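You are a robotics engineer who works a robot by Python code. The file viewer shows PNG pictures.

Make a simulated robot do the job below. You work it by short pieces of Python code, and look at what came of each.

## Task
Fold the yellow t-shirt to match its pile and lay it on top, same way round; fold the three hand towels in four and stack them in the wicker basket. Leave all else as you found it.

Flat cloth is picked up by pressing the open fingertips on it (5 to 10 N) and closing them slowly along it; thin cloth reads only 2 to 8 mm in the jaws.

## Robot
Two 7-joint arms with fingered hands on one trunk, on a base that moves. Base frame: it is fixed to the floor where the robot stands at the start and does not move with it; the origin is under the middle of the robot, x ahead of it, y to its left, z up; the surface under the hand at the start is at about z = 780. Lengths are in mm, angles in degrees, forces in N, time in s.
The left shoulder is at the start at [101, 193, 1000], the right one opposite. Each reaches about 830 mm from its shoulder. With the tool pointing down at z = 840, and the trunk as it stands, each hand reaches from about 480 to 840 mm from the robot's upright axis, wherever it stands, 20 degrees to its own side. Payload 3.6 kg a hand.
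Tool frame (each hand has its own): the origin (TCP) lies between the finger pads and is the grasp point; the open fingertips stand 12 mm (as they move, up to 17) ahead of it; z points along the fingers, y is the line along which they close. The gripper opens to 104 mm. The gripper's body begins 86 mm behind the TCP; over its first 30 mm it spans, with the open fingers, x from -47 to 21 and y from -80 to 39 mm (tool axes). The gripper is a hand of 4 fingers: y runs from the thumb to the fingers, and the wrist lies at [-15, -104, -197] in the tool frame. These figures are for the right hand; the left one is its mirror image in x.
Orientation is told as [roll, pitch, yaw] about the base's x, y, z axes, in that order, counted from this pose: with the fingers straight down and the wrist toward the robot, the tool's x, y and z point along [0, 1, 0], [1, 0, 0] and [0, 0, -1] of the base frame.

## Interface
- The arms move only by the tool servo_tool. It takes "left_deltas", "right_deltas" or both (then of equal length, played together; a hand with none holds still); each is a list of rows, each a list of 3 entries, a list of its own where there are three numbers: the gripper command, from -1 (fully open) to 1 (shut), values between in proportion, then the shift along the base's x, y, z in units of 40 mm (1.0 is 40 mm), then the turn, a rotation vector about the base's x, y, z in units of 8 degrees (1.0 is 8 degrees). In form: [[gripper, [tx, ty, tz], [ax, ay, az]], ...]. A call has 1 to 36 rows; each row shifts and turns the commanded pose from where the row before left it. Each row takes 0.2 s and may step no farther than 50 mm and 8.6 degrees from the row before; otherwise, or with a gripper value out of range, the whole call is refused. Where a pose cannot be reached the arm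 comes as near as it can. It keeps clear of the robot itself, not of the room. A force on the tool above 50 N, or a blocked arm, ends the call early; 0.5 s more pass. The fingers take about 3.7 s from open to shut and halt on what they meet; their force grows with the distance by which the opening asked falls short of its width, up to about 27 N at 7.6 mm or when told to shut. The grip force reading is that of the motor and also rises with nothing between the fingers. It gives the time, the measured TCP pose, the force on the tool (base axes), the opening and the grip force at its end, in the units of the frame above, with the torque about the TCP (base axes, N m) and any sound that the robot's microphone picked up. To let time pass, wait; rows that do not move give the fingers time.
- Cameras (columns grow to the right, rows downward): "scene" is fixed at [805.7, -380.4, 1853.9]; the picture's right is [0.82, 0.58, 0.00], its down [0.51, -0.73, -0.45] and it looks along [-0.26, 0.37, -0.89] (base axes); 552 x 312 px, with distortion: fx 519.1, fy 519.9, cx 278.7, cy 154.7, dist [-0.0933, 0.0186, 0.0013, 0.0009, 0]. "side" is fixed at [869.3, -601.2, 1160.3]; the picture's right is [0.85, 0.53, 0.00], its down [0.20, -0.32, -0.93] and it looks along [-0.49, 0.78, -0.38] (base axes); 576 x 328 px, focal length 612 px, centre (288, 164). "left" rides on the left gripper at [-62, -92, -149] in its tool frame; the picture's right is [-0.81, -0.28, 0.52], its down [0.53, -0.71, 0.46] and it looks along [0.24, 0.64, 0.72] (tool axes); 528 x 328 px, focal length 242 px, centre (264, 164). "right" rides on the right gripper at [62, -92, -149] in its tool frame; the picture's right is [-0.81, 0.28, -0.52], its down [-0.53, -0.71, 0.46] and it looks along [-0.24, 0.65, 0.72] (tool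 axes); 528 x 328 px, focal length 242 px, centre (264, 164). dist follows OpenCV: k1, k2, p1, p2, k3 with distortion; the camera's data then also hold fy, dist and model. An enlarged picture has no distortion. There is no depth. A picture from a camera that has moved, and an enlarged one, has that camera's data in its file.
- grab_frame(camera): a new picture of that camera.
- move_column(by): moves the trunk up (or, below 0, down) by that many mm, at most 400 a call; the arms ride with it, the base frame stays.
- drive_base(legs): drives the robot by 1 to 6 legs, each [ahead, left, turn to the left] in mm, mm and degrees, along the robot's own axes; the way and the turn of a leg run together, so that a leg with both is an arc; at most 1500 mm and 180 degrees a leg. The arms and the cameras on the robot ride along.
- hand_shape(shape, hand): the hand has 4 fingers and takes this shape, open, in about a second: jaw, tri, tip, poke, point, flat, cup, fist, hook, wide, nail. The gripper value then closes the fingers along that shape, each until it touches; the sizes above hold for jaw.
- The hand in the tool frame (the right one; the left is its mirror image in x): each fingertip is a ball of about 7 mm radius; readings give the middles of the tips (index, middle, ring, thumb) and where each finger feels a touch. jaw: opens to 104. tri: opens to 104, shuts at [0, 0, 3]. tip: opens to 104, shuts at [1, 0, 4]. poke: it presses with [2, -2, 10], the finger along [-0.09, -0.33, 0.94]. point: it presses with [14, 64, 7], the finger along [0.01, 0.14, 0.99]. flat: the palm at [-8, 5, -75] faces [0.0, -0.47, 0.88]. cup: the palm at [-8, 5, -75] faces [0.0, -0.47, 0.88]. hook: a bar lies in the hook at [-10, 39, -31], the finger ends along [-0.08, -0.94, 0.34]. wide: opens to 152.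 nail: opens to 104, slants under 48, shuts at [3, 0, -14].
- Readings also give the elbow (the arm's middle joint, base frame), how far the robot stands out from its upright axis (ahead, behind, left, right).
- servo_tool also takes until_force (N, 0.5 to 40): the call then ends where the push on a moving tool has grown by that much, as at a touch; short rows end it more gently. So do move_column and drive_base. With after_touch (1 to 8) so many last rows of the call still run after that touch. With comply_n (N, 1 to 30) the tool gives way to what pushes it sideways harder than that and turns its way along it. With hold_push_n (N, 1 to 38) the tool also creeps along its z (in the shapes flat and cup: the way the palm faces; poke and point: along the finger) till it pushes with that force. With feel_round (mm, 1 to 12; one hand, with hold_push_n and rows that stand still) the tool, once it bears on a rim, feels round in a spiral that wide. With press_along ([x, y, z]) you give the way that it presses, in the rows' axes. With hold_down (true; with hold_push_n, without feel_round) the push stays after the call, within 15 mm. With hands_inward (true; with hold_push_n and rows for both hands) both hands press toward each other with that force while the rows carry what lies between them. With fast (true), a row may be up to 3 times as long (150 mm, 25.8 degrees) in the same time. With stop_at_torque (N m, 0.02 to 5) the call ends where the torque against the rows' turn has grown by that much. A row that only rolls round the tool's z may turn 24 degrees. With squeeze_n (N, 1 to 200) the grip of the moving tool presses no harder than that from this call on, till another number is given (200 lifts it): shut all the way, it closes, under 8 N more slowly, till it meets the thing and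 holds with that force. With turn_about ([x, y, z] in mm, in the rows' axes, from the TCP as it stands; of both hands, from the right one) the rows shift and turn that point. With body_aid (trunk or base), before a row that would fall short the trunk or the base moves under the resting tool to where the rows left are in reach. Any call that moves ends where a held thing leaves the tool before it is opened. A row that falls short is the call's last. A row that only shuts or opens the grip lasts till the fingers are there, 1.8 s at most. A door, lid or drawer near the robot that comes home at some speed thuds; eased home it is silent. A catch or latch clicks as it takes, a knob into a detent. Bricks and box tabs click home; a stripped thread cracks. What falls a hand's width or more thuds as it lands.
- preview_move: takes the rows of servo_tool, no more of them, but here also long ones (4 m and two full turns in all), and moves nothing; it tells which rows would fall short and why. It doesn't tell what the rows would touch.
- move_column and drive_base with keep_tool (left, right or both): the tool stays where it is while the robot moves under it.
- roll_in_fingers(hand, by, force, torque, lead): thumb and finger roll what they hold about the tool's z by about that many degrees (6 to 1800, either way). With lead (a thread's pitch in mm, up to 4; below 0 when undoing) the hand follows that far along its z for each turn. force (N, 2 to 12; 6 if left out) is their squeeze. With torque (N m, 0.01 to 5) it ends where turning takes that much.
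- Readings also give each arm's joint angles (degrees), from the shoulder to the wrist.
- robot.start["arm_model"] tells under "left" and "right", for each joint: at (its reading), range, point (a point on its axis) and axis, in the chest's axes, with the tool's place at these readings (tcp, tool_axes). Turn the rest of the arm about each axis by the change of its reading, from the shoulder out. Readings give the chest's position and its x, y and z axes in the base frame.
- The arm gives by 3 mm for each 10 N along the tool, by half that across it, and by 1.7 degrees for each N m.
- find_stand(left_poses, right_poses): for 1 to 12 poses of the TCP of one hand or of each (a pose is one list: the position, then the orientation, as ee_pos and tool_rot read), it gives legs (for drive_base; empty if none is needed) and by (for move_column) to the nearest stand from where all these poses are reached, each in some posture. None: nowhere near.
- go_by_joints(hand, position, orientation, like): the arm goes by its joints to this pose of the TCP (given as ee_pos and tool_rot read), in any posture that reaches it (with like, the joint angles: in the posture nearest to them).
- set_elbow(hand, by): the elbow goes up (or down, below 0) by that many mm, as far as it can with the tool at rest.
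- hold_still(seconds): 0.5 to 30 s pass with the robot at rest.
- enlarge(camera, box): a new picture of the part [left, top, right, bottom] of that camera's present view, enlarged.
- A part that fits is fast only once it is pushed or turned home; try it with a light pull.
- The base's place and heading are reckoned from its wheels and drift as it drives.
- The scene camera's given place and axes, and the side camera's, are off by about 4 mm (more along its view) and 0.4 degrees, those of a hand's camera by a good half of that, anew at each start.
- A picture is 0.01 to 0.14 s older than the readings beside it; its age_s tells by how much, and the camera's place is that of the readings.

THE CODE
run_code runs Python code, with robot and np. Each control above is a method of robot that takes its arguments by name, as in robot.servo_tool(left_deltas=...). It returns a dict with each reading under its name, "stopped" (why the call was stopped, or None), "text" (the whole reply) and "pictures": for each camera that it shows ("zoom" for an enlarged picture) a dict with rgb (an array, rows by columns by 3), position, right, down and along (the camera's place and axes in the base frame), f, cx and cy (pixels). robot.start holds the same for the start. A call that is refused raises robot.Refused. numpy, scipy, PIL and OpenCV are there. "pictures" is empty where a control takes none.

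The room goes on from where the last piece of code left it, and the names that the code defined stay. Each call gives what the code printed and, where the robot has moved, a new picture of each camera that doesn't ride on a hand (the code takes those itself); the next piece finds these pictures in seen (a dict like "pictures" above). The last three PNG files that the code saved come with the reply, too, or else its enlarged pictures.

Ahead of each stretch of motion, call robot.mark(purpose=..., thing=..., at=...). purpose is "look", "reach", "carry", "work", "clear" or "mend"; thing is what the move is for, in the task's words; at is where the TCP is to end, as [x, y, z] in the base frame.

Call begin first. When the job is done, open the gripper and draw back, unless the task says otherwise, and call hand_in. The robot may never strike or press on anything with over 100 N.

Request:
begin()

```text
The code runs in /workdir/runs/start0.
clock: 0.0
left_ee_pos: [494.8, 161.1, 973.0]
left_tool_rot: [0.0, 0.0, 0.0]
left_force: [0.0, 0.0, 0.0]
left_wrist_torque: [0.0, 0.0, 0.0]
left_grip_width: 103.7
left_grip_force: 0.1
left_shape: jaw
left_fingertips: [[-5.5, 58.3, 3.1], [11.3, 58.7, 4.0], [28.1, 60.3, -0.1], [-0.5, -59.1, 2.3]]
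left_joint angles: [141.8, 53.7, -70.4, 123.6, 79.0, -97.9, 66.8]
left_elbow: [300.0, 428.0, 1059.0]
right_ee_pos: [503.0, -251.3, 971.3]
right_tool_rot: [0.1, 0.0, -0.1]
right_force: [0.0, 0.0, 0.0]
right_wrist_torque: [0.0, 0.0, 0.0]
right_grip_width: 103.7
right_grip_force: 0.0
right_shape: jaw
right_fingertips: [[5.7, 57.9, 3.7], [-10.9, 59.2, 3.3], [-28.1, 58.6, -0.1], [0.1, -59.1, 2.6]]
right_joint angles: [129.7, 65.8, -57.1, 120.4, -101.8, 97.0, -130.1]
right_elbow: [251.0, -466.9, 1020.9]
trunk travel left (down, up): [-228.0, 308.0]
robot x, y, heading: [-1.5, 3.1, -0.0]
stands out: [580.0, 290.0, 500.0, 540.0]
chest position: [85.3, 0.0, 1012.6]
chest axes: [[0.7889, 0.0, -0.6145], [0.0, 1.0, 0.0], [0.6145, 0.0, 0.7889]]
at 0 s; pictures: scene, side
```

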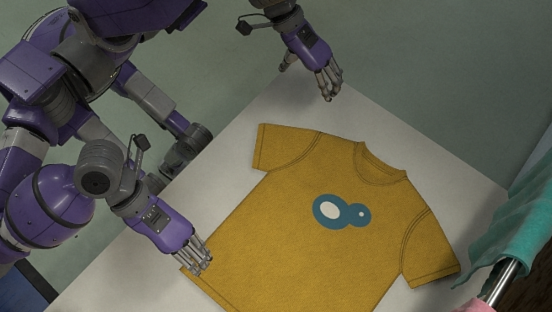

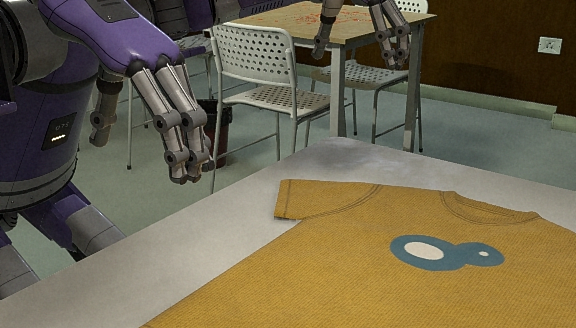

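```python
from PIL import Image
import cv2
print(robot.start.keys())
def save(p,name,scale=2):
    im=Image.fromarray(np.asarray(p['rgb']).astype(np.uint8))
    im=im.resize((im.width*scale,im.height*scale),Image.LANCZOS); im.save(name)
L=robot.grab_frame(camera='left'); R=robot.grab_frame(camera='right')
print(L['text'])
for n,r in (('left',L),('right',R)):
    p=r['pictures'][n]; print({k:v for k,v in p.items() if k!='rgb'})
    save(p,n+'.png')
print({k:v for k,v in robot.start['pictures']['scene'].items() if k!='rgb'})
save(robot.start['pictures']['scene'],'scene.png')
print(robot.start['arm_model'])
```

```text
dict_keys(['stopped', 'text', 'clock', 'left_ee_pos', 'left_tool_rot', 'left_force', 'left_wrist_torque', 'left_grip_width', 'left_grip_force', 'left_shape', 'left_fingertips', 'left_joint angles', 'left_elbow', 'right_ee_pos', 'right_tool_rot', 'right_force', 'right_wrist_torque', 'right_grip_width', 'right_grip_force', 'right_shape', 'right_fingertips', 'right_joint angles', 'right_elbow', 'trunk travel left (down, up)', 'robot x, y, heading', 'stands out', 'chest position', 'chest axes', 'pictures', 'arm_model'])
taken
{'position': array([ 401.4,  100.3, 1121.8]), 'right': array([-0.2766, -0.8097, -0.5176]), 'down': array([-0.713 ,  0.5341, -0.4544]), 'along': array([ 0.6443,  0.2433, -0.725 ]), 'f': 241.8, 'cx': 264.0, 'cy': 164.0, 'age_s': 0.033}
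{'position': array([ 410.1, -189.7, 1120. ]), 'right': array([ 0.2732, -0.8122,  0.5154]), 'down': array([-0.7149, -0.53  , -0.4562]), 'along': array([ 0.6436, -0.2438, -0.7254]), 'f': 241.8, 'cx': 264.0, 'cy': 164.0, 'age_s': 0.043}
{'position': array([ 805.7, -380.4, 1853.9]), 'right': array([0.8169, 0.5768, 0.    ]), 'down': array([ 0.5138, -0.7278, -0.4542]), 'along': array([-0.262 ,  0.371 , -0.8909]), 'f': 519.1, 'cx': 278.7, 'cy': 154.7, 'fy': 519.9, 'dist': array([-0.0933,  0.0186,  0.0013,  0.0009,  0.    ]), 'model': 'radial', 'age_s': 0.032}
{'left': {'at': [141.76, 53.68, -70.39, 123.56, 79.03, -97.86, 66.78], 'range': [[-66.0, 170.0], [-23.0, 147.0], [-147.0, 147.0], [2.0, 144.0], [-164.0, 164.0], [-115.0, 115.0], [-172.0, 172.0]], 'point': [[20.0, 124.6, 0.0], [20.0, 192.6, 0.0], [54.3, 268.0, 43.5], [140.4, 427.7, 168.6], [149.8, 354.4, 230.9], [143.8, 176.2, 311.7], [196.9, 176.1, 297.4]], 'axis': [[0.0, -1.0, 0.0], [-0.7854, 0.0, 0.619], [-0.3666, -0.8058, -0.4651], [0.9072, -0.1988, -0.3707], [0.0308, 0.9103, -0.4128], [-0.2392, -0.3943, -0.8873], [-0.9656, 0.0004, 0.2601]], 'slides': [False, False, False, False, False, False, False], 'tcp': [347.4, 161.1, 220.3], 'tool_axes': [[0.0004, 1.0, -0.0001], [0.7888, -0.0002, 0.6146], [0.6146, -0.0003, -0.7888]]}, 'right': {'at': [129.67, 65.75, -57.07, 120.39, -101.82, 96.97, -130.06], 'range': [[-66.0, 170.0], [-23.0, 147.0], [-147.0, 147.0], [2.0, 144.0], [-164.0, 164.0], [-115.0, 115.0], [-172.0, 172.0]], 'point': [[20.0, -124.6, 0.0], [20.0, -192.6, 0.0], [49.6, -278.0, 24.5], [125.7, -467.0, 108.2], [141.7, -415.0, 188.1], [151.3, -266.4, 315.3], [204.4, -266.4, 301.0]], 'axis': [[0.0, -1.0, 0.0], [0.6383, 0.0, -0.7698], [0.3161, -0.9118, 0.2621], [-0.9173, -0.2233, 0.3296], [0.0488, 0.7586, 0.6497], [-0.1989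, 0.6449, -0.738], [0.9656, 0.0004, -0.2599]], 'slides': [False, False, False, False, False, False, False], 'tcp': [354.9, -251.3, 224.0], 'tool_axes': [[0.0, 1.0, 0.0017], [0.7887, -0.0011, 0.6148], [0.6148, 0.0013, -0.7887]]}}
at 0 s; pictures: left.png, right.png, scene.png
```

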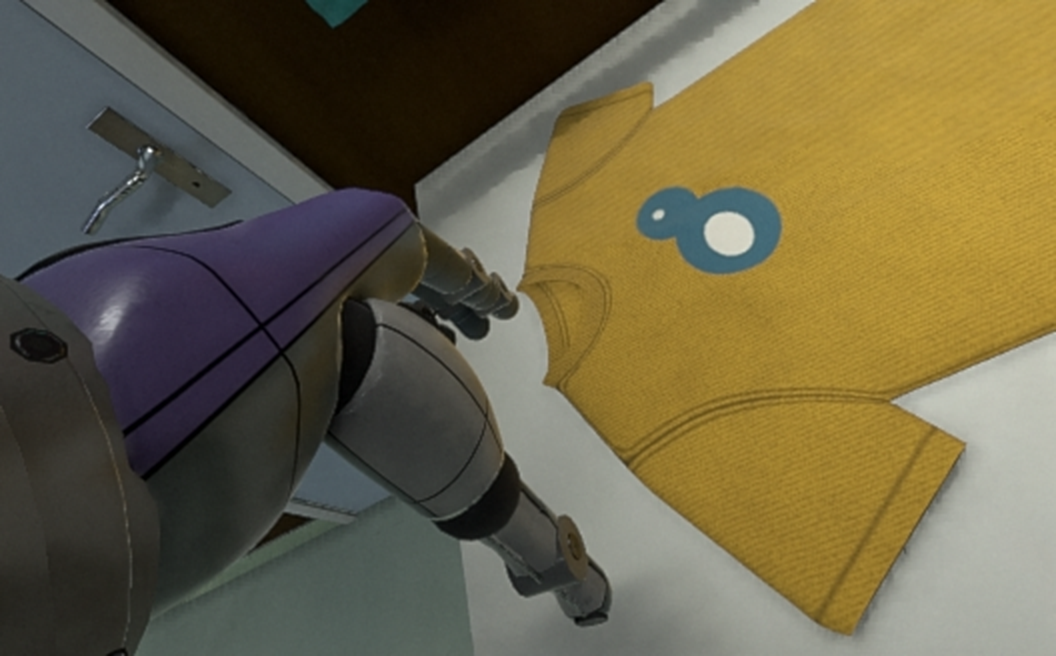

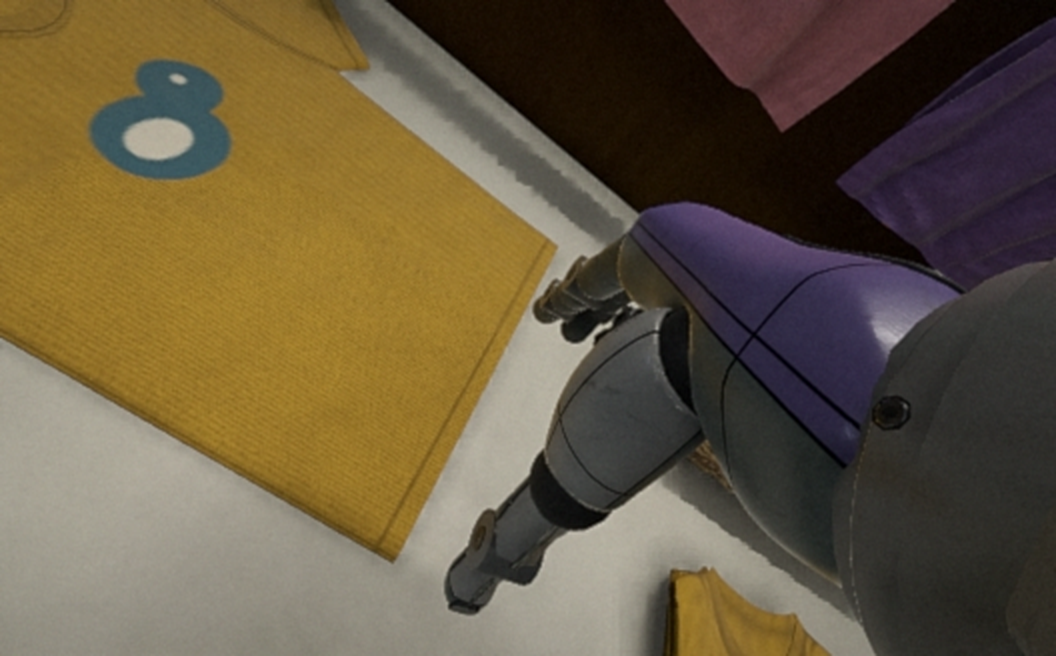

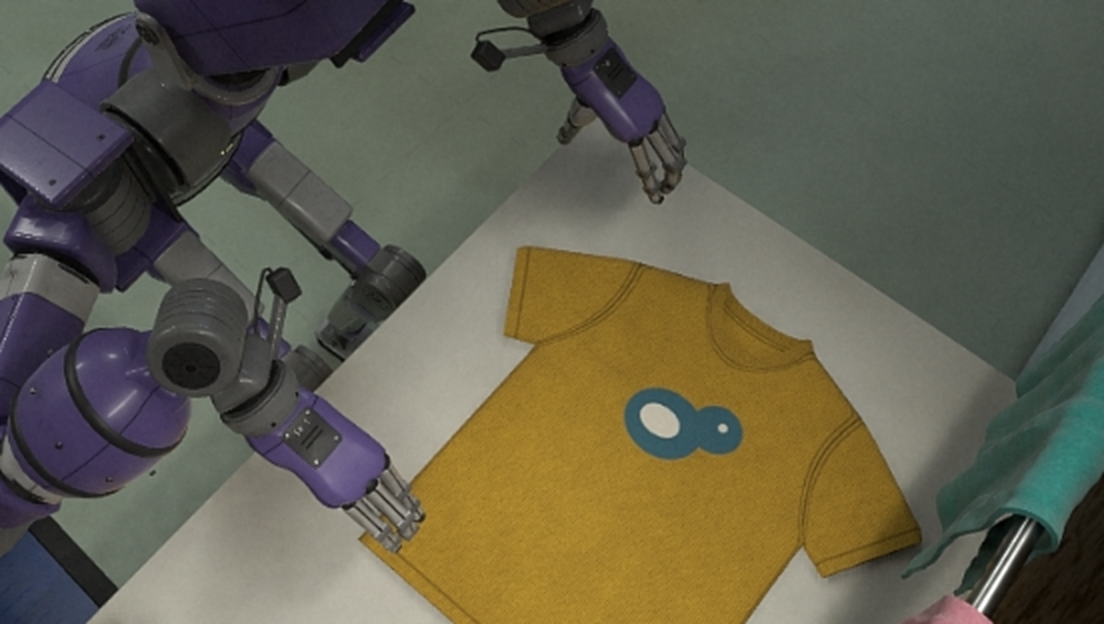

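```python
from scipy.spatial.transform import Rotation as Rot
def proj(p,P):
    P=np.asarray(P,float); d=P-p['position']
    x=d@p['right']; y=d@p['down']; z=d@p['along']
    z=np.where(z<1,np.nan,z)
    x=x/z;y=y/z
    if 'dist' in p and p['dist'] is not None:
        k1,k2,p1,p2,k3=p['dist']; r2=x*x+y*y
        f=1+k1*r2+k2*r2*r2+k3*r2**3
        x,y=x*f+2*p1*x*y+p2*(r2+2*x*x), y*f+p1*(r2+2*y*y)+2*p2*x*y
    return np.stack([p['cx']+p['f']*x,p['cy']+p.get('fy',p['f'])*y],-1)
def ray(p,u,v):
    x=(u-p['cx'])/p['f']; y=(v-p['cy'])/p.get('fy',p['f'])
    if 'dist' in p and p['dist'] is not None:
        x,y=cv2.undistortPoints(np.array([[[x,y]]],float),np.eye(3),np.array(p['dist']))[0,0]
    d=p['along']+x*p['right']+y*p['down']; return d/np.linalg.norm(d)
def unp(p,u,v,z=780):
    d=ray(p,u,v); return p['position']+d*(z-p['position'][2])/d[2]
def tri(obs):
    A=np.zeros((3,3));b=np.zeros(3)
    for p,u,v in obs:
        d=ray(p,u,v);M=np.eye(3)-np.outer(d,d);A+=M;b+=M@p['position']
    X=np.linalg.solve(A,b)
    return X,[float(np.linalg.norm(np.cross(X-p['position'],ray(p,u,v)))) for p,u,v in obs]
def ortho(p,xr,yr,z=780,s=1.0,grid=50,name=None):
    # picture: up = +x, left = +y
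    xs=np.arange(xr[1],xr[0],-1/s); ys=np.arange(yr[1],yr[0],-1/s)
    X,Y=np.meshgrid(xs,ys,indexing='ij')
    uv=proj(p,np.stack([X,Y,np.full_like(X,z)],-1))
    uv=np.nan_to_num(uv,nan=-100).astype(np.float32)
    im=cv2.remap(np.asarray(p['rgb']).astype(np.uint8),uv[...,0]-0.5,uv[...,1]-0.5,cv2.INTER_CUBIC)
    im=np.ascontiguousarray(im)
    if grid:
        ov=im.copy()
        for x in range(int(np.ceil(xr[0]/grid)*grid),int(xr[1]),grid):
            r=int(round((xr[1]-x)*s)); cv2.line(ov,(0,r),(im.shape[1],r),(0,255,255),1)
        for y in range(int(np.ceil(yr[0]/grid)*grid),int(yr[1]),grid):
            c=int(round((yr[1]-y)*s)); cv2.line(ov,(c,0),(c,im.shape[0]),(0,255,255),1)
        im=cv2.addWeighted(ov,0.3,im,0.7,0)
        for x in range(int(np.ceil(xr[0]/grid)*grid),int(xr[1]),grid):
            r=int(round((xr[1]-x)*s)); cv2.putText(im,str(x),(2,r-2),0,0.38,(255,255,255),1)
        for y in range(int(np.ceil(yr[0]/grid)*grid),int(yr[1]),grid):
            c=int(round((yr[1]-y)*s)); cv2.putText(im,str(y),(c+2,12),0,0.38,(255,255,255),1)
    if name: Image.fromarray(im).save(name)
    return im
S0=robot.start['pictures']['scene']; D0=robot.start['pictures']['side']; L0=L['pictures']['left']; R0=R['pictures']['right']
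ortho(S0,(200,1100),(-550,450),name='o1.png')
ortho(L0,(200,1100),(-550,450),name='o2.png')
ortho(R0,(200,1100),(-950,250),name='o3.png')
```

```text
at 0 s; pictures: o1.png, o2.png, o3.png
```

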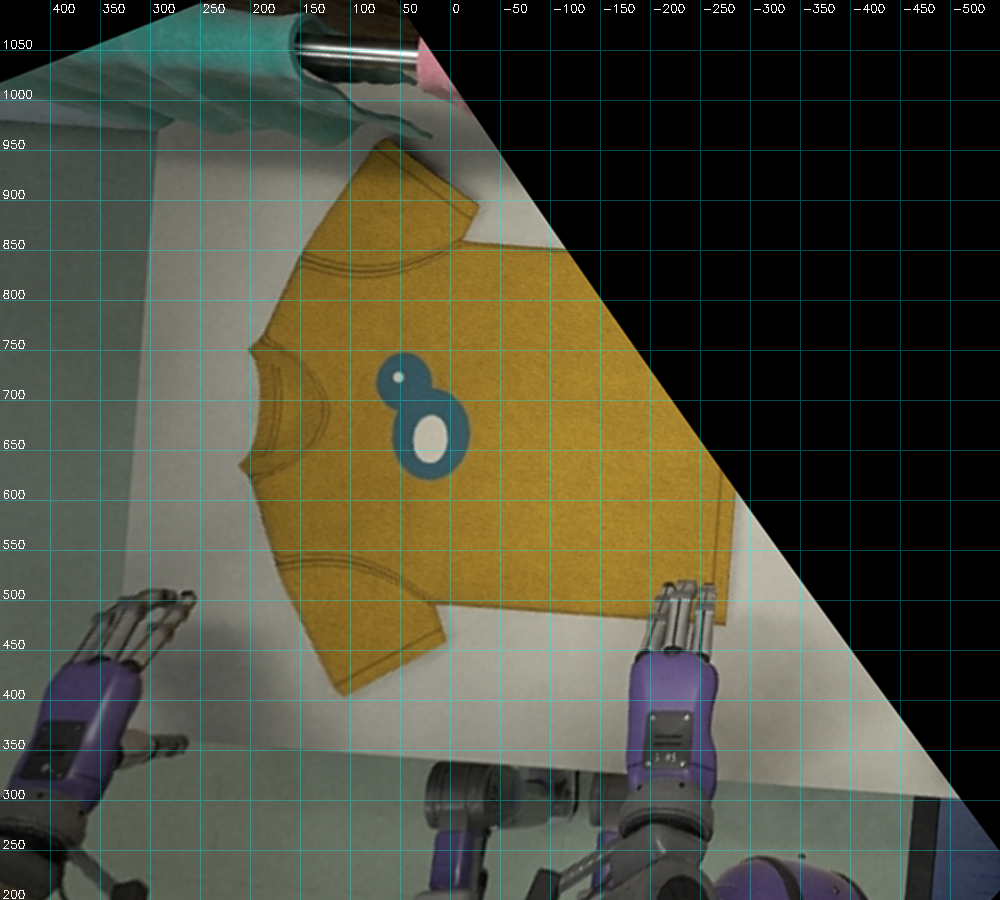

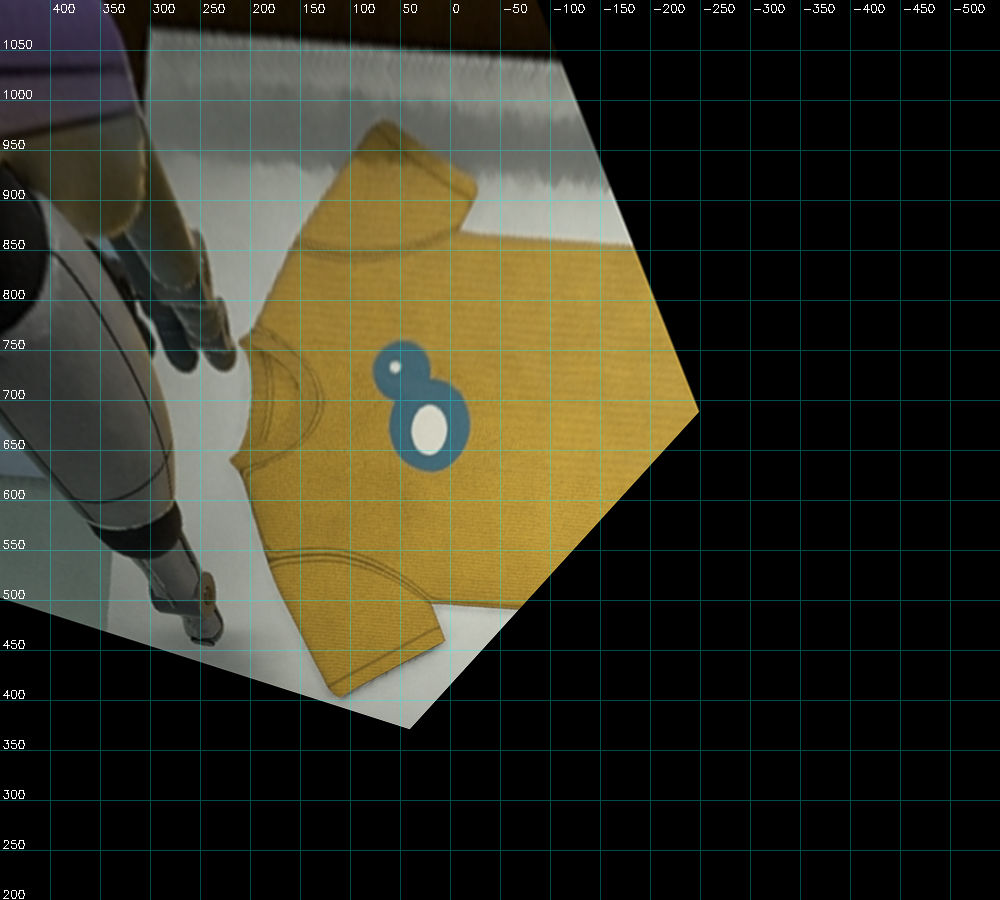

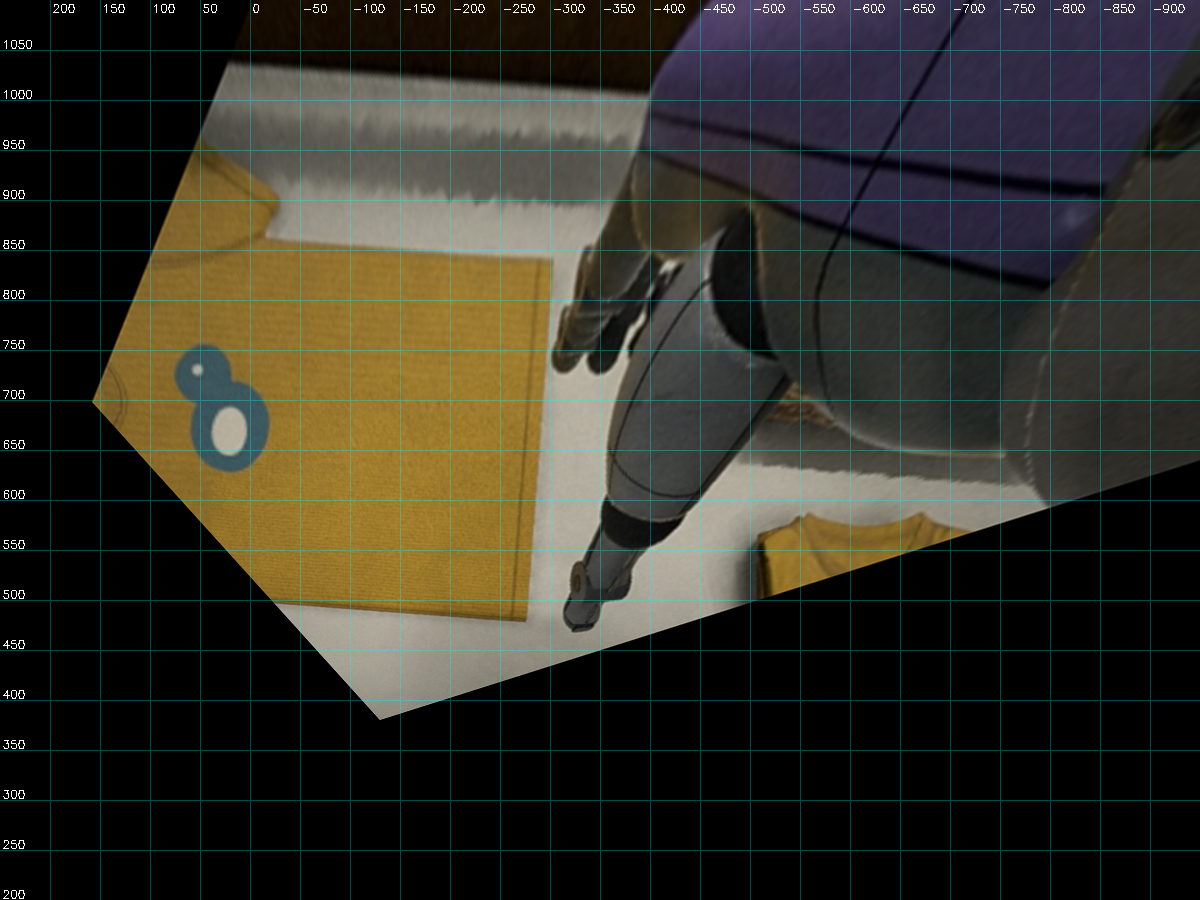

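```python
e=robot.enlarge(camera='right',box=[310,250,450,328]); save(e['pictures']['zoom'],'a.png',1); print(e['pictures']['zoom']['rgb'].shape)
e=robot.enlarge(camera='right',box=[300,0,528,160]); save(e['pictures']['zoom'],'b.png',1)
e=robot.enlarge(camera='scene',box=[400,100,552,312]); save(e['pictures']['zoom'],'c.png',1)
print({k:v for k,v in e['pictures']['zoom'].items() if k!='rgb'})
```

```text
(328, 528, 3)
{'position': array([ 805.7, -380.4, 1853.9]), 'right': array([0.8169, 0.5768, 0.    ]), 'down': array([ 0.5138, -0.7278, -0.4542]), 'along': array([-0.262 ,  0.371 , -0.8909]), 'f': 748.2, 'cx': 133.2, 'cy': 80.9, 'age_s': 0.032}
at 0 s; pictures: a.png, b.png, c.png
```

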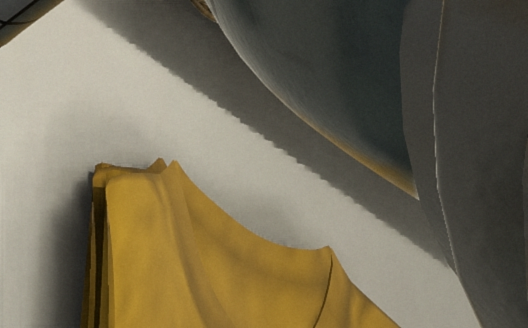

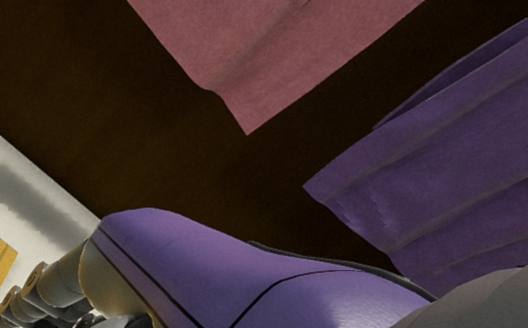

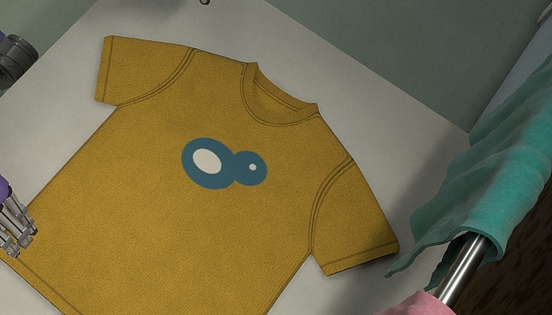

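```python
RB=np.array([[0,1,0],[1,0,0],[0,0,-1]],float).T
def Rm(rpy): return Rot.from_euler('xyz',rpy,degrees=True).as_matrix()
def Rtool(rpy): return Rm(rpy)@RB
CAM={'right':dict(p=[62,-92,-149],r=[-0.81,0.28,-0.52],d=[-0.53,-0.71,0.46],a=[-0.24,0.65,0.72]),
     'left':dict(p=[-62,-92,-149],r=[-0.81,-0.28,0.52],d=[0.53,-0.71,0.46],a=[0.24,0.64,0.72])}
def simcam(h,pos,rpy):
    T=Rtool(rpy);c=CAM[h]
    return dict(position=np.array(pos)+T@c['p'],right=T@c['r'],down=T@c['d'],along=T@c['a'],f=241.8,cx=264.,cy=164.)
mask=np.zeros((328,528),np.uint8)
cv2.fillPoly(mask,[(np.array([(635,215),(690,200),(960,285),(1056,255),(1056,656),(870,656),(840,580),(740,500),(700,440),(600,520),(540,575),(470,612),(445,580),(540,440),(570,340),(535,300),(580,260)])//2).astype(np.int32)],1)
def visible(h,pos,rpy,P,m=8):
    uv=proj(simcam(h,pos,rpy),P); uv=np.nan_to_num(uv,nan=-100)
    ok=(uv[:,0]>m)&(uv[:,0]<528-m)&(uv[:,1]>m)&(uv[:,1]<328-m)
    u=np.clip(uv[:,0].astype(int),0,527);v=np.clip(uv[:,1].astype(int),0,327)
    if h=='left':u=527-u
    return ok&(mask[v,u]==0)
pile=np.array([(x,y,810) for x in (320,400,500,590) for y in (-490,-620,-750)],float)
bask=np.array([(x,y,z) for x in (680,800,950) for y in (-460,-620,-820) for z in (800,880)],float)
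res=[]
for x in (350,400,450,500):
  for y in (-350,-450,-550,-650):
    for z in (1000,1080,1150):
      for yaw in (0,-20,-40,-60,-80):
        for pitch in (0,15,30):
          for roll in (-30,-15,0):
            a=visible('right',(x,y,z),(roll,pitch,yaw),pile).mean(); b=visible('right',(x,y,z),(roll,pitch,yaw),bask).mean()
            cost=np.linalg.norm(np.array([x,y,z])-[503,-251,971])/1000+(abs(yaw)+abs(pitch)+abs(roll))/400
            res.append((2*a+b-cost*0.5,a,b,x,y,z,roll,pitch,yaw))
res.sort(reverse=True)
for r in res[:15]:print(np.round(r,2))
st=dict(robot.start)
G={'left':-1.0,'right':-1.0}
def upd(r):
    global st
    for k,v in r.items():
        if k not in('pictures',): st[k]=v
    return r
def pose(h): return np.array(st[h+'_ee_pos'],float),np.array(st[h+'_tool_rot'],float)
def brief(r=None):
    print('t',st.get('clock'),'stopped',st.get('stopped'))
    for h in('left','right'):
        print(' ',h,st[h+'_ee_pos'],st[h+'_tool_rot'],'F',st[h+'_force'],'w',st[h+'_grip_width'],'gf',st[h+'_grip_force'],'el',st[h+'_elbow'],'q',st[h+'_joint angles'])
def rows_from(h,wps,start=None):
    # wps: list of (pos,rpy,grip) one per row
    p,r=pose(h) if start is None else start
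    R=Rm(r);rows=[]
    for (p2,r2,g) in wps:
        R2=r2 if np.ndim(r2)==2 else Rm(r2)
        rv=Rot.from_matrix(R2@R.T).as_rotvec(degrees=True)
        rows.append([float(np.clip(g,-1,1)),[float(v) for v in (np.array(p2,float)-p)/40],[float(v) for v in rv/8]])
        p=np.array(p2,float);R=R2
    return rows
from scipy.spatial.transform import Slerp
from scipy.interpolate import PchipInterpolator
def path(h,keys,n=None,step=40,ang=7.5,start=None,g0=None,ease=True):
    # keys: list of (pos,rpy,grip); smooth path through them; returns list of per-row waypoints
    p,r=pose(h) if start is None else start
    P=np.array([p]+[k[0] for k in keys],float)
    Rs=Rot.from_matrix([Rm(r)]+[Rm(k[1]) for k in keys])
    gs=[G[h] if g0 is None else g0]+[k[2] for k in keys]
    d=[max(np.linalg.norm(P[i+1]-P[i])/step,np.degrees((Rs[i+1]*Rs[i].inv()).magnitude())/ang,1e-3) for i in range(len(keys))]
    t=np.concatenate([[0],np.cumsum(d)])
    f=PchipInterpolator(t,P);sl=Slerp(t,Rs)
    if n is None:n=max(1,int(np.ceil(t[-1]*1.08)))
    ts=np.linspace(0,t[-1],n+1)[1:]
    return [(f(x),sl(min(x,t[-1])).as_matrix(),float(np.interp(x,t,gs))) for x in ts]
def nrows(h,keys,**k): return len(path(h,keys,**k))
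def mkrows(left=None,right=None,n=None,**k):
    if n is None: n=max(nrows(h,ks,**k) for h,ks in(('left',left),('right',right)) if ks)
    while True:
        a={h+'_deltas':rows_from(h,path(h,ks,n=n,**k)) for h,ks in(('left',left),('right',right)) if ks}
        if all(np.linalg.norm(r[1])*40<49 and np.linalg.norm(r[2])*8<8.5 for v in a.values() for r in v):return a
        n+=1
def play(a,**opt):
    n=len(list(a.values())[0]); r=None
    for i in range(0,n,36):
        r=upd(robot.servo_tool(**{k:v[i:i+36] for k,v in a.items()},**opt))
        for k,v in a.items(): G[k.split('_')[0]]=v[min(i+35,n-1)][0]
        if r['stopped']:break
    return r
def go(left=None,right=None,n=None,step=40,ang=7.5,**opt):
    r=play(mkrows(left,right,n,step=step,ang=ang),**opt); brief(); return r
def prev(left=None,right=None,**k):
    a=mkrows(left,right,**k); 
    if len(list(a.values())[0])>36: a=mkrows_long(left,right)
    print(robot.preview_move(**a)['text'])
def mkrows_long(left,right,n=30):
    return {h+'_deltas':rows_from(h,path(h,ks,n=n)) for h,ks in(('left',left),('right',right)) if ks}
def cam(h): return robot.grab_frame(camera=h)['pictures'][h]
prev(right=[((450,-500,1100),(0,15,-50),-1)])
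```

```text
[ 2.78e+00  1.00e+00  9.40e-01  4.50e+02 -3.50e+02  1.15e+03 -3.00e+01
  0.00e+00 -2.00e+01]
[ 2.75e+00  1.00e+00  9.40e-01  3.50e+02 -4.50e+02  1.15e+03 -3.00e+01
  0.00e+00  0.00e+00]
[ 2.72e+00  1.00e+00  9.40e-01  4.00e+02 -5.50e+02  1.15e+03 -1.50e+01
  0.00e+00 -2.00e+01]
[ 2.70e+00  1.00e+00  8.90e-01  5.00e+02 -3.50e+02  1.15e+03 -3.00e+01
  0.00e+00 -4.00e+01]
[ 2.70e+00  1.00e+00  8.90e-01  3.50e+02 -3.50e+02  1.15e+03 -3.00e+01
  0.00e+00 -2.00e+01]
[ 2.69e+00  1.00e+00  9.40e-01  3.50e+02 -6.50e+02  1.15e+03  0.00e+00
  0.00e+00 -2.00e+01]
[ 2.68e+00  1.00e+00  8.90e-01  4.00e+02 -4.50e+02  1.15e+03 -3.00e+01
  0.00e+00 -2.00e+01]
[ 2.67e+00  1.00e+00  8.90e-01  3.50e+02 -5.50e+02  1.08e+03 -3.00e+01
  0.00e+00  0.00e+00]
[ 2.67e+00  1.00e+00  8.90e-01  3.50e+02 -4.50e+02  1.15e+03 -3.00e+01
  0.00e+00 -2.00e+01]
[ 2.66e+00  9.20e-01  1.00e+00  4.00e+02 -3.50e+02  1.15e+03 -3.00e+01
  0.00e+00 -2.00e+01]
[ 2.65e+00  1.00e+00  8.90e-01  3.50e+02 -5.50e+02  1.15e+03 -1.50e+01
  0.00e+00 -2.00e+01]
[ 2.65e+00  1.00e+00  8.30e-01  4.00e+02 -4.50e+02  1.08e+03 -3.00e+01
  0.00e+00 -2.00e+01]
[ 2.64e+00  1.00e+00  8.30e-01  4.50e+02 -3.50e+02  1.15e+03 -3.00e+01
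  0.00e+00 -4.00e+01]
[ 2.63e+00  1.00e+00  8.30e-01  3.50e+02 -4.50e+02  1.08e+03 -3.00e+01
  0.00e+00 -2.00e+01]
[ 2.61e+00  9.20e-01  1.00e+00  3.50e+02 -5.50e+02  1.15e+03 -3.00e+01
  0.00e+00  0.00e+00]
right hand would fall short: row 7, 8 (row 7: joint 1, 6 at its end (1 is at the shoulder); short by 33.0 mm and 6.0 degrees; another posture of the arm reaches the last pose; with body_aid the robot looks for a place from which the rows are in reach)
right fingertips at the last pose, as now bent (base frame): [[490.0, -539.0, 1082.0], [478.0, -550.0, 1081.0], [465.0, -562.0, 1085.0], [413.0, -456.0, 1113.0]]
at 0 s; pictures: scene, side
```

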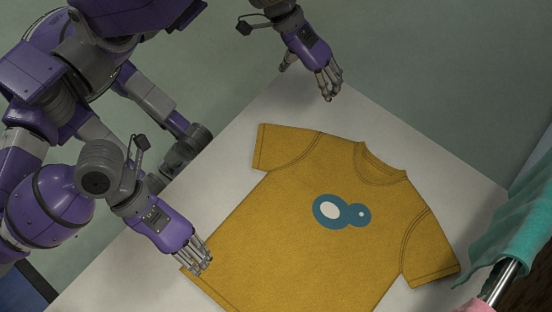

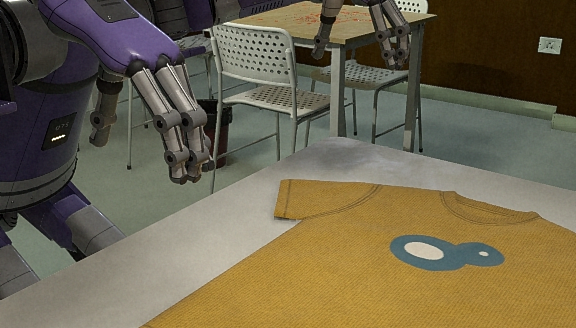

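```python
def pv(left=None,right=None,**k):
    a=mkrows(left,right,**k)
    if len(list(a.values())[0])>36: a=mkrows_long(left,right)
    t=robot.preview_move(**a)['text']
    return '\n'.join(l for l in t.split('\n') if 'fingertips' not in l)
for r in res[:14]:
    print(np.round(r[:3],2),r[3:],pv(right=[(r[3:6],r[6:9],-1)]))
```

```text
[2.78 1.   0.94] (450, -350, 1150, -30, 0, -20) right hand would fall short: row 4, 5, 6 (row 4: joint 1, 6 at its end (1 is at the shoulder); short by 8.0 mm and 1.0 degrees; another posture of the arm reaches the last pose; with body_aid the robot looks for a place from which the rows are in reach)
[2.75 1.   0.94] (350, -450, 1150, -30, 0, 0) right hand would fall short: row 7, 8, 9 (row 7: joint 1, 6 at its end (1 is at the shoulder); short by 36.0 mm and 4.0 degrees; another posture of the arm reaches the last pose; with body_aid the robot looks for a place from which the rows are in reach)
[2.72 1.   0.94] (400, -550, 1150, -15, 0, -20) right hand would fall short: row 8, 9, 10 (row 8: joint 1, 6 at its end (1 is at the shoulder); short by 13.0 mm and 1.0 degrees; another posture of the arm reaches the last pose; with body_aid the robot looks for a place from which the rows are in reach)
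[2.7  1.   0.89] (500, -350, 1150, -30, 0, -40) right hand would fall short: row 5, 6, 7, 8 (row 5: joint 1, 6 at its end (1 is at the shoulder); short by 8.0 mm and 2.0 degrees; another posture of the arm reaches the last pose; with body_aid the robot looks for a place from which the rows are in reach)
[2.7  1.   0.89] (350, -350, 1150, -30, 0, -20) right hand would fall short: row 4, 5, 6, 7 (row 4: joint 1, 6 at its end (1 is at the shoulder); short by 16.0 mm and 2.0 degrees; another posture of the arm reaches the last pose; with body_aid the robot looks for a place from which the rows are in reach)
[2.69 1.   0.94] (350, -650, 1150, 0, 0, -20) right hand would fall short: row 10, 11, 12, 13 (row 10: joint 1, 6, 7 at its end (1 is at the shoulder); short by 18.0 mm and 1.0 degrees; another posture of the arm reaches the last pose; with body_aid the robot looks for a place from which the rows are in reach)
[2.68 1.   0.89] (400, -450, 1150, -30, 0, -20) right hand would fall short: row 5, 6, 7, 8 (row 5: joint 1, 6 at its end (1 is at the shoulder); short by 10.0 mm and 1.0 degrees; another posture of the arm reaches the last pose; with body_aid the robot looks for a place from which the rows are in reach)
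[2.67 1.   0.89] (350, -550, 1080, -30, 0, 0) right hand would fall short: row 8, 9, 10 (row 8: joint 7 at its end (1 is at the shoulder); short by 24.0 mm and 2.0 degrees; another posture of the arm reaches the last pose; with body_aid the robot looks for a place from which the rows are in reach)
[2.67 1.   0.89] (350, -450, 1150, -30, 0, -20) right hand would fall short: row 5, 6, 7, 8, 9 (row 5: joint 1, 6 at its end (1 is at the shoulder); short by 9.0 mm and 1.0 degrees; another posture of the arm reaches the last pose; with body_aid the robot looks for a place from which the rows are in reach)
[2.66 0.92 1.  ] (400, -350, 1150, -30, 0, -20) right hand would fall short: row 5, 6, 7 (row 5: joint 1, 6 at its end (1 is at the shoulder); short by 35.0 mm and 5.0 degrees; another posture of the arm reaches the last pose; with body_aid the robot looks for a place from which the rows are in reach)
[2.65 1.   0.89] (350, -550, 1150, -15, 0, -20) right hand would fall short: row 8, 9, 10, 11 (row 8: joint 1, 6 at its end (1 is at the shoulder); short by 31.0 mm and 2.0 degrees; another posture of the arm reaches the last pose; with body_aid the robot looks for a place from which the rows are in reach)
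[2.65 1.   0.83] (400, -450, 1080, -30, 0, -20) right hand would fall short: row 6, 7 (row 6: joint 1, 6 at its end (1 is at the shoulder); short by 35.0 mm and 5.0 degrees; another posture of the arm reaches the last pose; with body_aid the robot looks for a place from which the rows are in reach)
[2.64 1.   0.83] (450, -350, 1150, -30, 0, -40) right hand would fall short: row 5, 6, 7, 8 (row 5: joint 1, 6 at its end (1 is at the shoulder); short by 22.0 mm and 5.0 degrees; another posture of the arm reaches the last pose; with body_aid the robot looks for a place from which the rows are in reach)
[2.63 1.   0.83] (350, -450, 1080, -30, 0, -20) right hand would fall short: row 6, 7, 8 (row 6: joint 1, 6 at its end (1 is at the shoulder); short by 35.0 mm and 5.0 degrees; another posture of the arm reaches the last pose; with body_aid the robot looks for a place from which the rows are in reach)
at 0 s; pictures: scene, side
```

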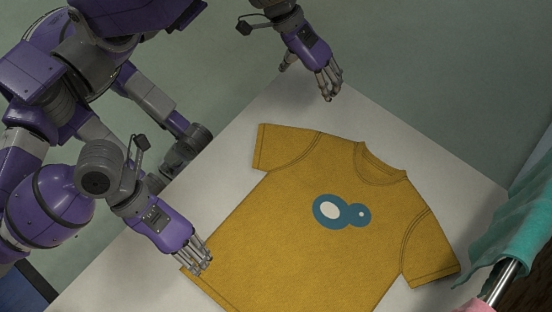

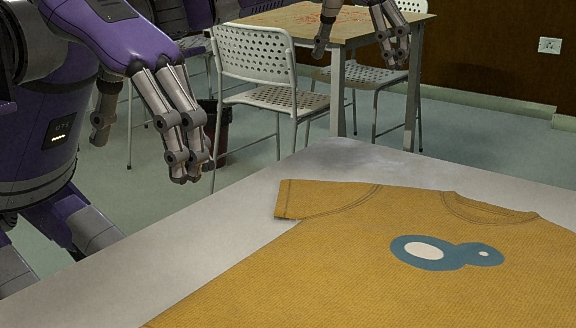

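```python
AM=robot.start['arm_model']
def rotm(a,t):
    a=np.asarray(a,float);a=a/np.linalg.norm(a);K=np.array([[0,-a[2],a[1]],[a[2],0,-a[0]],[-a[1],a[0],0]])
    return np.eye(3)+np.sin(t)*K+(1-np.cos(t))*K@K
def chest(): return np.array(st['chest position'],float),np.array(st['chest axes'],float).T
def fk(h,q,ch=None):
    m=AM[h];cp,cR=ch or chest()
    R=cR.copy();t=cp.copy();pts=[];axs=[]
    for i in range(7):
        p=np.array(m['point'][i]);a=np.array(m['axis'][i])
        pts.append(R@p+t);axs.append(R@a)
        Ri=rotm(a,np.radians(q[i]-m['at'][i]))
        t=t+R@(p-Ri@p);R=R@Ri
    return R@np.array(m['tcp'])+t,R@np.array(m['tool_axes']).T,np.array(pts),np.array(axs)
print(fk('right',st['right_joint angles'])[:3])
def ik(h,pos,rpy,q0,ch=None,it=60,marg=3):
    q=np.array(q0,float);rg=np.array(AM[h]['range']);lo=rg[:,0]+marg;hi=rg[:,1]-marg
    Rt=(rpy if np.ndim(rpy)==2 else Rm(rpy))@RB
    for k in range(it):
        p,R,pts,axs=fk(h,q,ch)
        e=np.concatenate([(np.array(pos)-p)/300,Rot.from_matrix(Rt@R.T).as_rotvec()])
        if np.linalg.norm(e)<2e-3:break
        J=np.vstack([np.cross(axs,p-pts).T/300,axs.T])
        free=np.ones(7,bool)
        for _ in range(4):
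            Jf=J*free
            dq=np.degrees(Jf.T@np.linalg.solve(Jf@Jf.T+2e-3*np.eye(6),e))
            bad=free&(((q<=lo+1e-6)&(dq<0))|((q>=hi-1e-6)&(dq>0)))
            if not bad.any():break
            free&=~bad
        mx=np.abs(dq).max()
        if mx>12:dq*=12/mx
        q=np.clip(q+dq,lo,hi)
    return q,np.linalg.norm(e[:3])*300,np.degrees(np.linalg.norm(e[3:]))
res=[]
for x in (400,450,500,550):
  for y in (-350,-450,-550,-650):
    for z in (980,1030,1080,1130):
      for yaw in (0,-20,-40,-60,-80):
        for pitch in (-15,0,15):
          for roll in (-45,-30,-15,0):
            a=visible('right',(x,y,z),(roll,pitch,yaw),pile).mean(); b=visible('right',(x,y,z),(roll,pitch,yaw),bask).mean()
            cost=np.linalg.norm(np.array([x,y,z])-[503,-251,971])/1000+(abs(yaw)+abs(pitch)+abs(roll))/400
            res.append((2*a+b-cost*0.5,a,b,x,y,z,roll,pitch,yaw))
res.sort(reverse=True);c=0
for r in res[:300]:
    q,ep,er=ik('right',r[3:6],r[6:9],st['right_joint angles'])
    if ep<2 and er<1:
        print(np.round(r[:3],2),r[3:],np.round(q),pv(right=[(r[3:6],r[6:9],-1)])[:150]);c+=1
        if c>10:break
```

```text
(array([ 502.72303395, -251.69183495,  971.17555495]), array([[ 1.29509547e-03,  9.99999776e-01, -1.57721145e-04],
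       [ 1.00000049e+00, -1.34989439e-03,  4.34327514e-04],
       [ 4.74900459e-04, -1.56877298e-04, -1.00000083e+00]]), array([[ 101.078     , -124.6       , 1000.31      ],
       [ 101.078     , -192.6       , 1000.31      ],
       [ 139.40958515, -278.0334988 , 1001.46664612],
       [ 250.71149239, -467.1277693 , 1020.77476945],
       [ 312.46613321, -415.15832048, 1073.96663364],
       [ 398.30514436, -266.59504363, 1168.38138244],
       [ 431.38563749, -266.64132987, 1124.45304794]]))
[2.38 1.   0.61] (550, -450, 1030, -45, 15, -40) [ 166.   41. -119.   65. -110.  112. -155.] every row is in reach
[2.33 0.83 0.83] (400, -450, 980, -45, 0, 0) [ 133.   94.  -62.  139. -123.  104. -165.] every row is in reach
[2.3  0.92 0.67] (400, -550, 1030, -15, 0, -20) [ 135.   92.  -52.  102. -110.  106. -167.] every row is in reach
[2.28 0.75 0.94] (450, -450, 1030, -45, 0, 0) [ 166.   82.  -92.  125. -122.  106. -169.] every row is in reach
[2.27 0.75 1.  ] (400, -550, 1080, -15, -15, -20) [ 138.   95.  -48.  108. -113.   98. -164.] every row is in reach
[2.26 0.75 1.  ] (400, -550, 1130, -15, -15, -20) [ 167.   86.  -68.  100. -117.  107. -169.] every row is in reach
[2.26 0.75 0.94] (450, -450, 1030, -30, -15, -20) [ 140.   82.  -65.  126. -129.  112. -145.] every row is in reach
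[2.24 0.83 0.78] (400, -450, 980, -15, -15, -40) [  92.   93.  -21.  135. -122.  112. -118.] every row is in reach
at 0 s; pictures: scene, side
```

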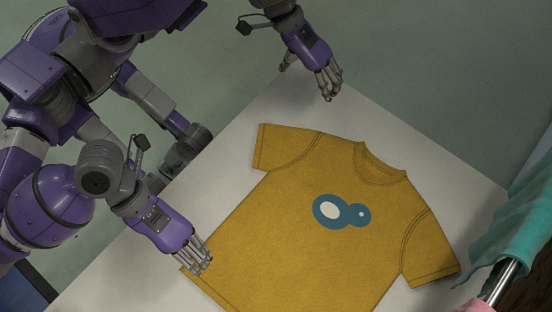

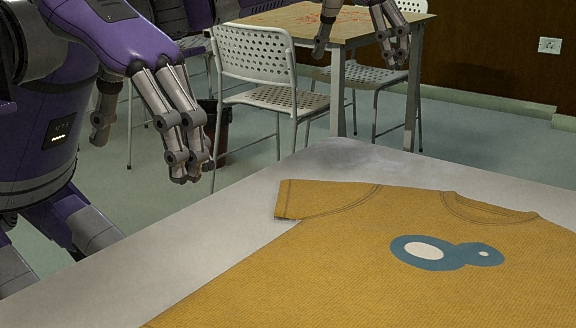

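```python
robot.mark(purpose='look',thing='pile of yellow t-shirts and wicker basket',at=[400,-550,1040])
go(right=[((400,-550,1040),(-15,-3,-20),-1)])
R1=cam('right');save(R1,'a.png')
ortho(R1,(250,1050),(-1000,-200),z=800,name='b.png')
```

```text
t 2.3 stopped None
  left [494.7, 161.1, 973.0] [0.0, 0.0, 0.0] F [0.0, -0.2, 0.1] w 103.7 gf 0.0 el [300.0, 428.0, 1059.0] q [141.7, 53.7, -70.4, 123.6, 79.0, -97.8, 66.8]
  right [400.1, -550.8, 1039.3] [-14.9, -2.8, -20.0] F [0.4, -0.3, -0.1] w 103.7 gf 0.0 el [106.0, -505.0, 1021.0] q [130.4, 92.9, -46.2, 103.3, -110.5, 103.9, -166.4]
at 2 s; pictures: scene, side, a.png, b.png
```

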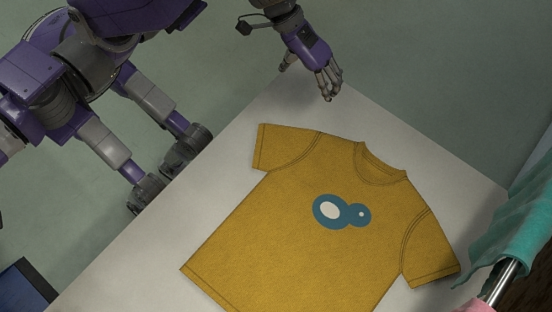

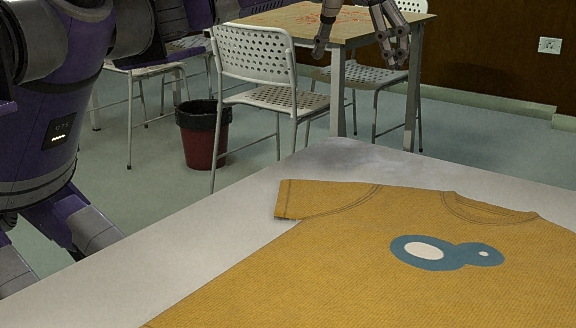

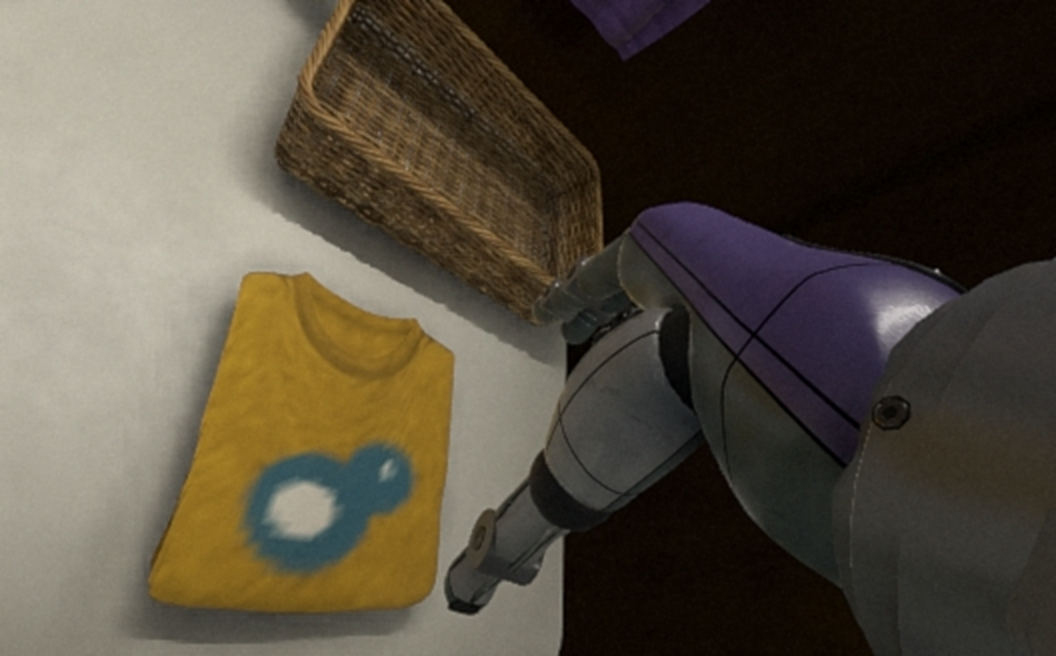

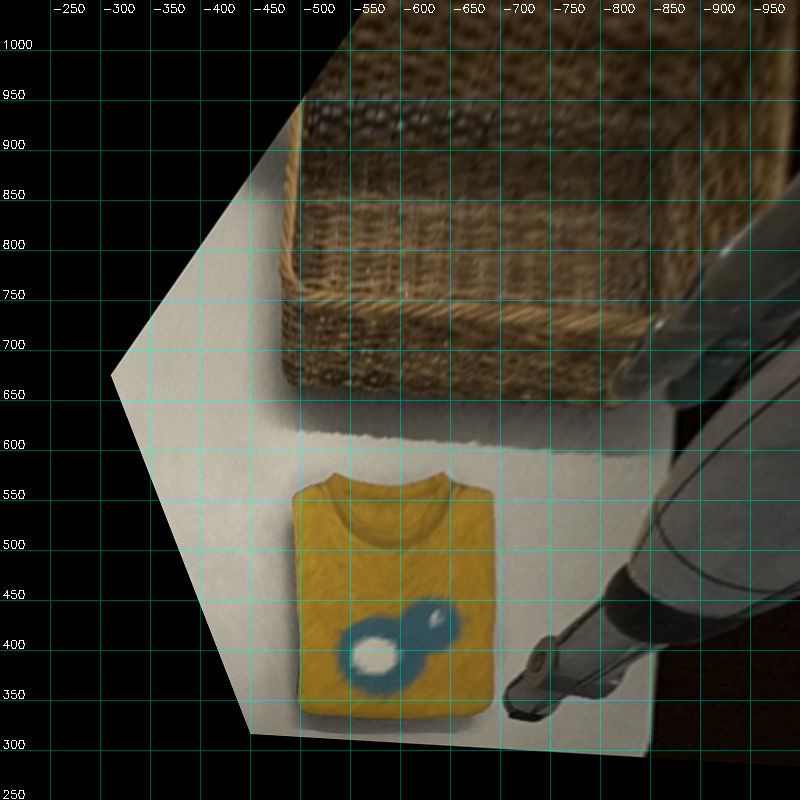

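```python
e=robot.enlarge(camera='right',box=[50,120,250,328]); Z1=e['pictures']['zoom']; save(Z1,'a.png',2)
e=robot.enlarge(camera='right',box=[110,0,380,175]); Z2=e['pictures']['zoom']; save(Z2,'b.png',2)
# collar points in R0 and R1
print('collar L',tri([(R0,708/2,568/2),(R1,306/2,273/2)]))
print('collar R',tri([(R0,793/2,614/2),(R1,415/2,318/2)]))
print('purple corner',tri([(R0,837/2,182/2),(R1,626/2,59/2)]))
S1=seen['scene'];D1=seen['side']
for z in (780,790): print(z,unp(S0,528/2,246/2,z),unp(L0,851/2,634/2,z))
print(tri([(S0,518/2,246/2),(L0,851/2,634/2),(D0,281,179)]))
print(tri([(S0,505/2,336/2),(L0,965/2,445/2),(D0,274,217)]))
print(tri([(S0,723/2,428/2),(L0,658/2,214/2),(R0,178/2,79/2),(D0,484,254)]))
print(tri([(S0,658/2,420/2),(L0,729/2,234/2),(R0,158/2,139/2),(D0,424,251)]))
ortho(S1,(300,1100),(-400,400),z=785,s=1.2,name='c.png')
```

```text
collar L (array([ 577.17130372, -534.11905281,  797.32925011]), [1.1545593788885968, 1.1545593788884156])
collar R (array([ 577.82293969, -641.00362812,  799.90812784]), [1.210007393875013, 1.2100073938748348])
purple corner (array([1551.43420204, -994.82930559,  830.14167328]), [121.21611345757, 121.21611345756969])
780 [411.93596788 116.07797279 780.        ] [403.51461435 110.47914175 780.        ]
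790 [415.60264105 111.4548424  790.        ] [403.45274734 110.18133187 790.        ]
(array([404.80930974, 109.09981105, 787.50324227]), [3.0688317502743234, 1.770299532948936, 2.603089312358457])
(array([460.76576309,   5.99367867, 782.78115322]), [2.6136276390150193, 1.7647915385676944, 2.5307014777295236])
(array([726.59888504,  52.60158668, 786.33539576]), [4.017655979491102, 3.623624998153225, 3.2009911641242583, 3.2991077320402753])
(array([663.67592338,  19.92587872, 786.7806394 ]), [4.707229835437504, 2.891379365263539, 2.2575834151430425, 4.158313976643585])
at 2 s; pictures: a.png, b.png, c.png
```

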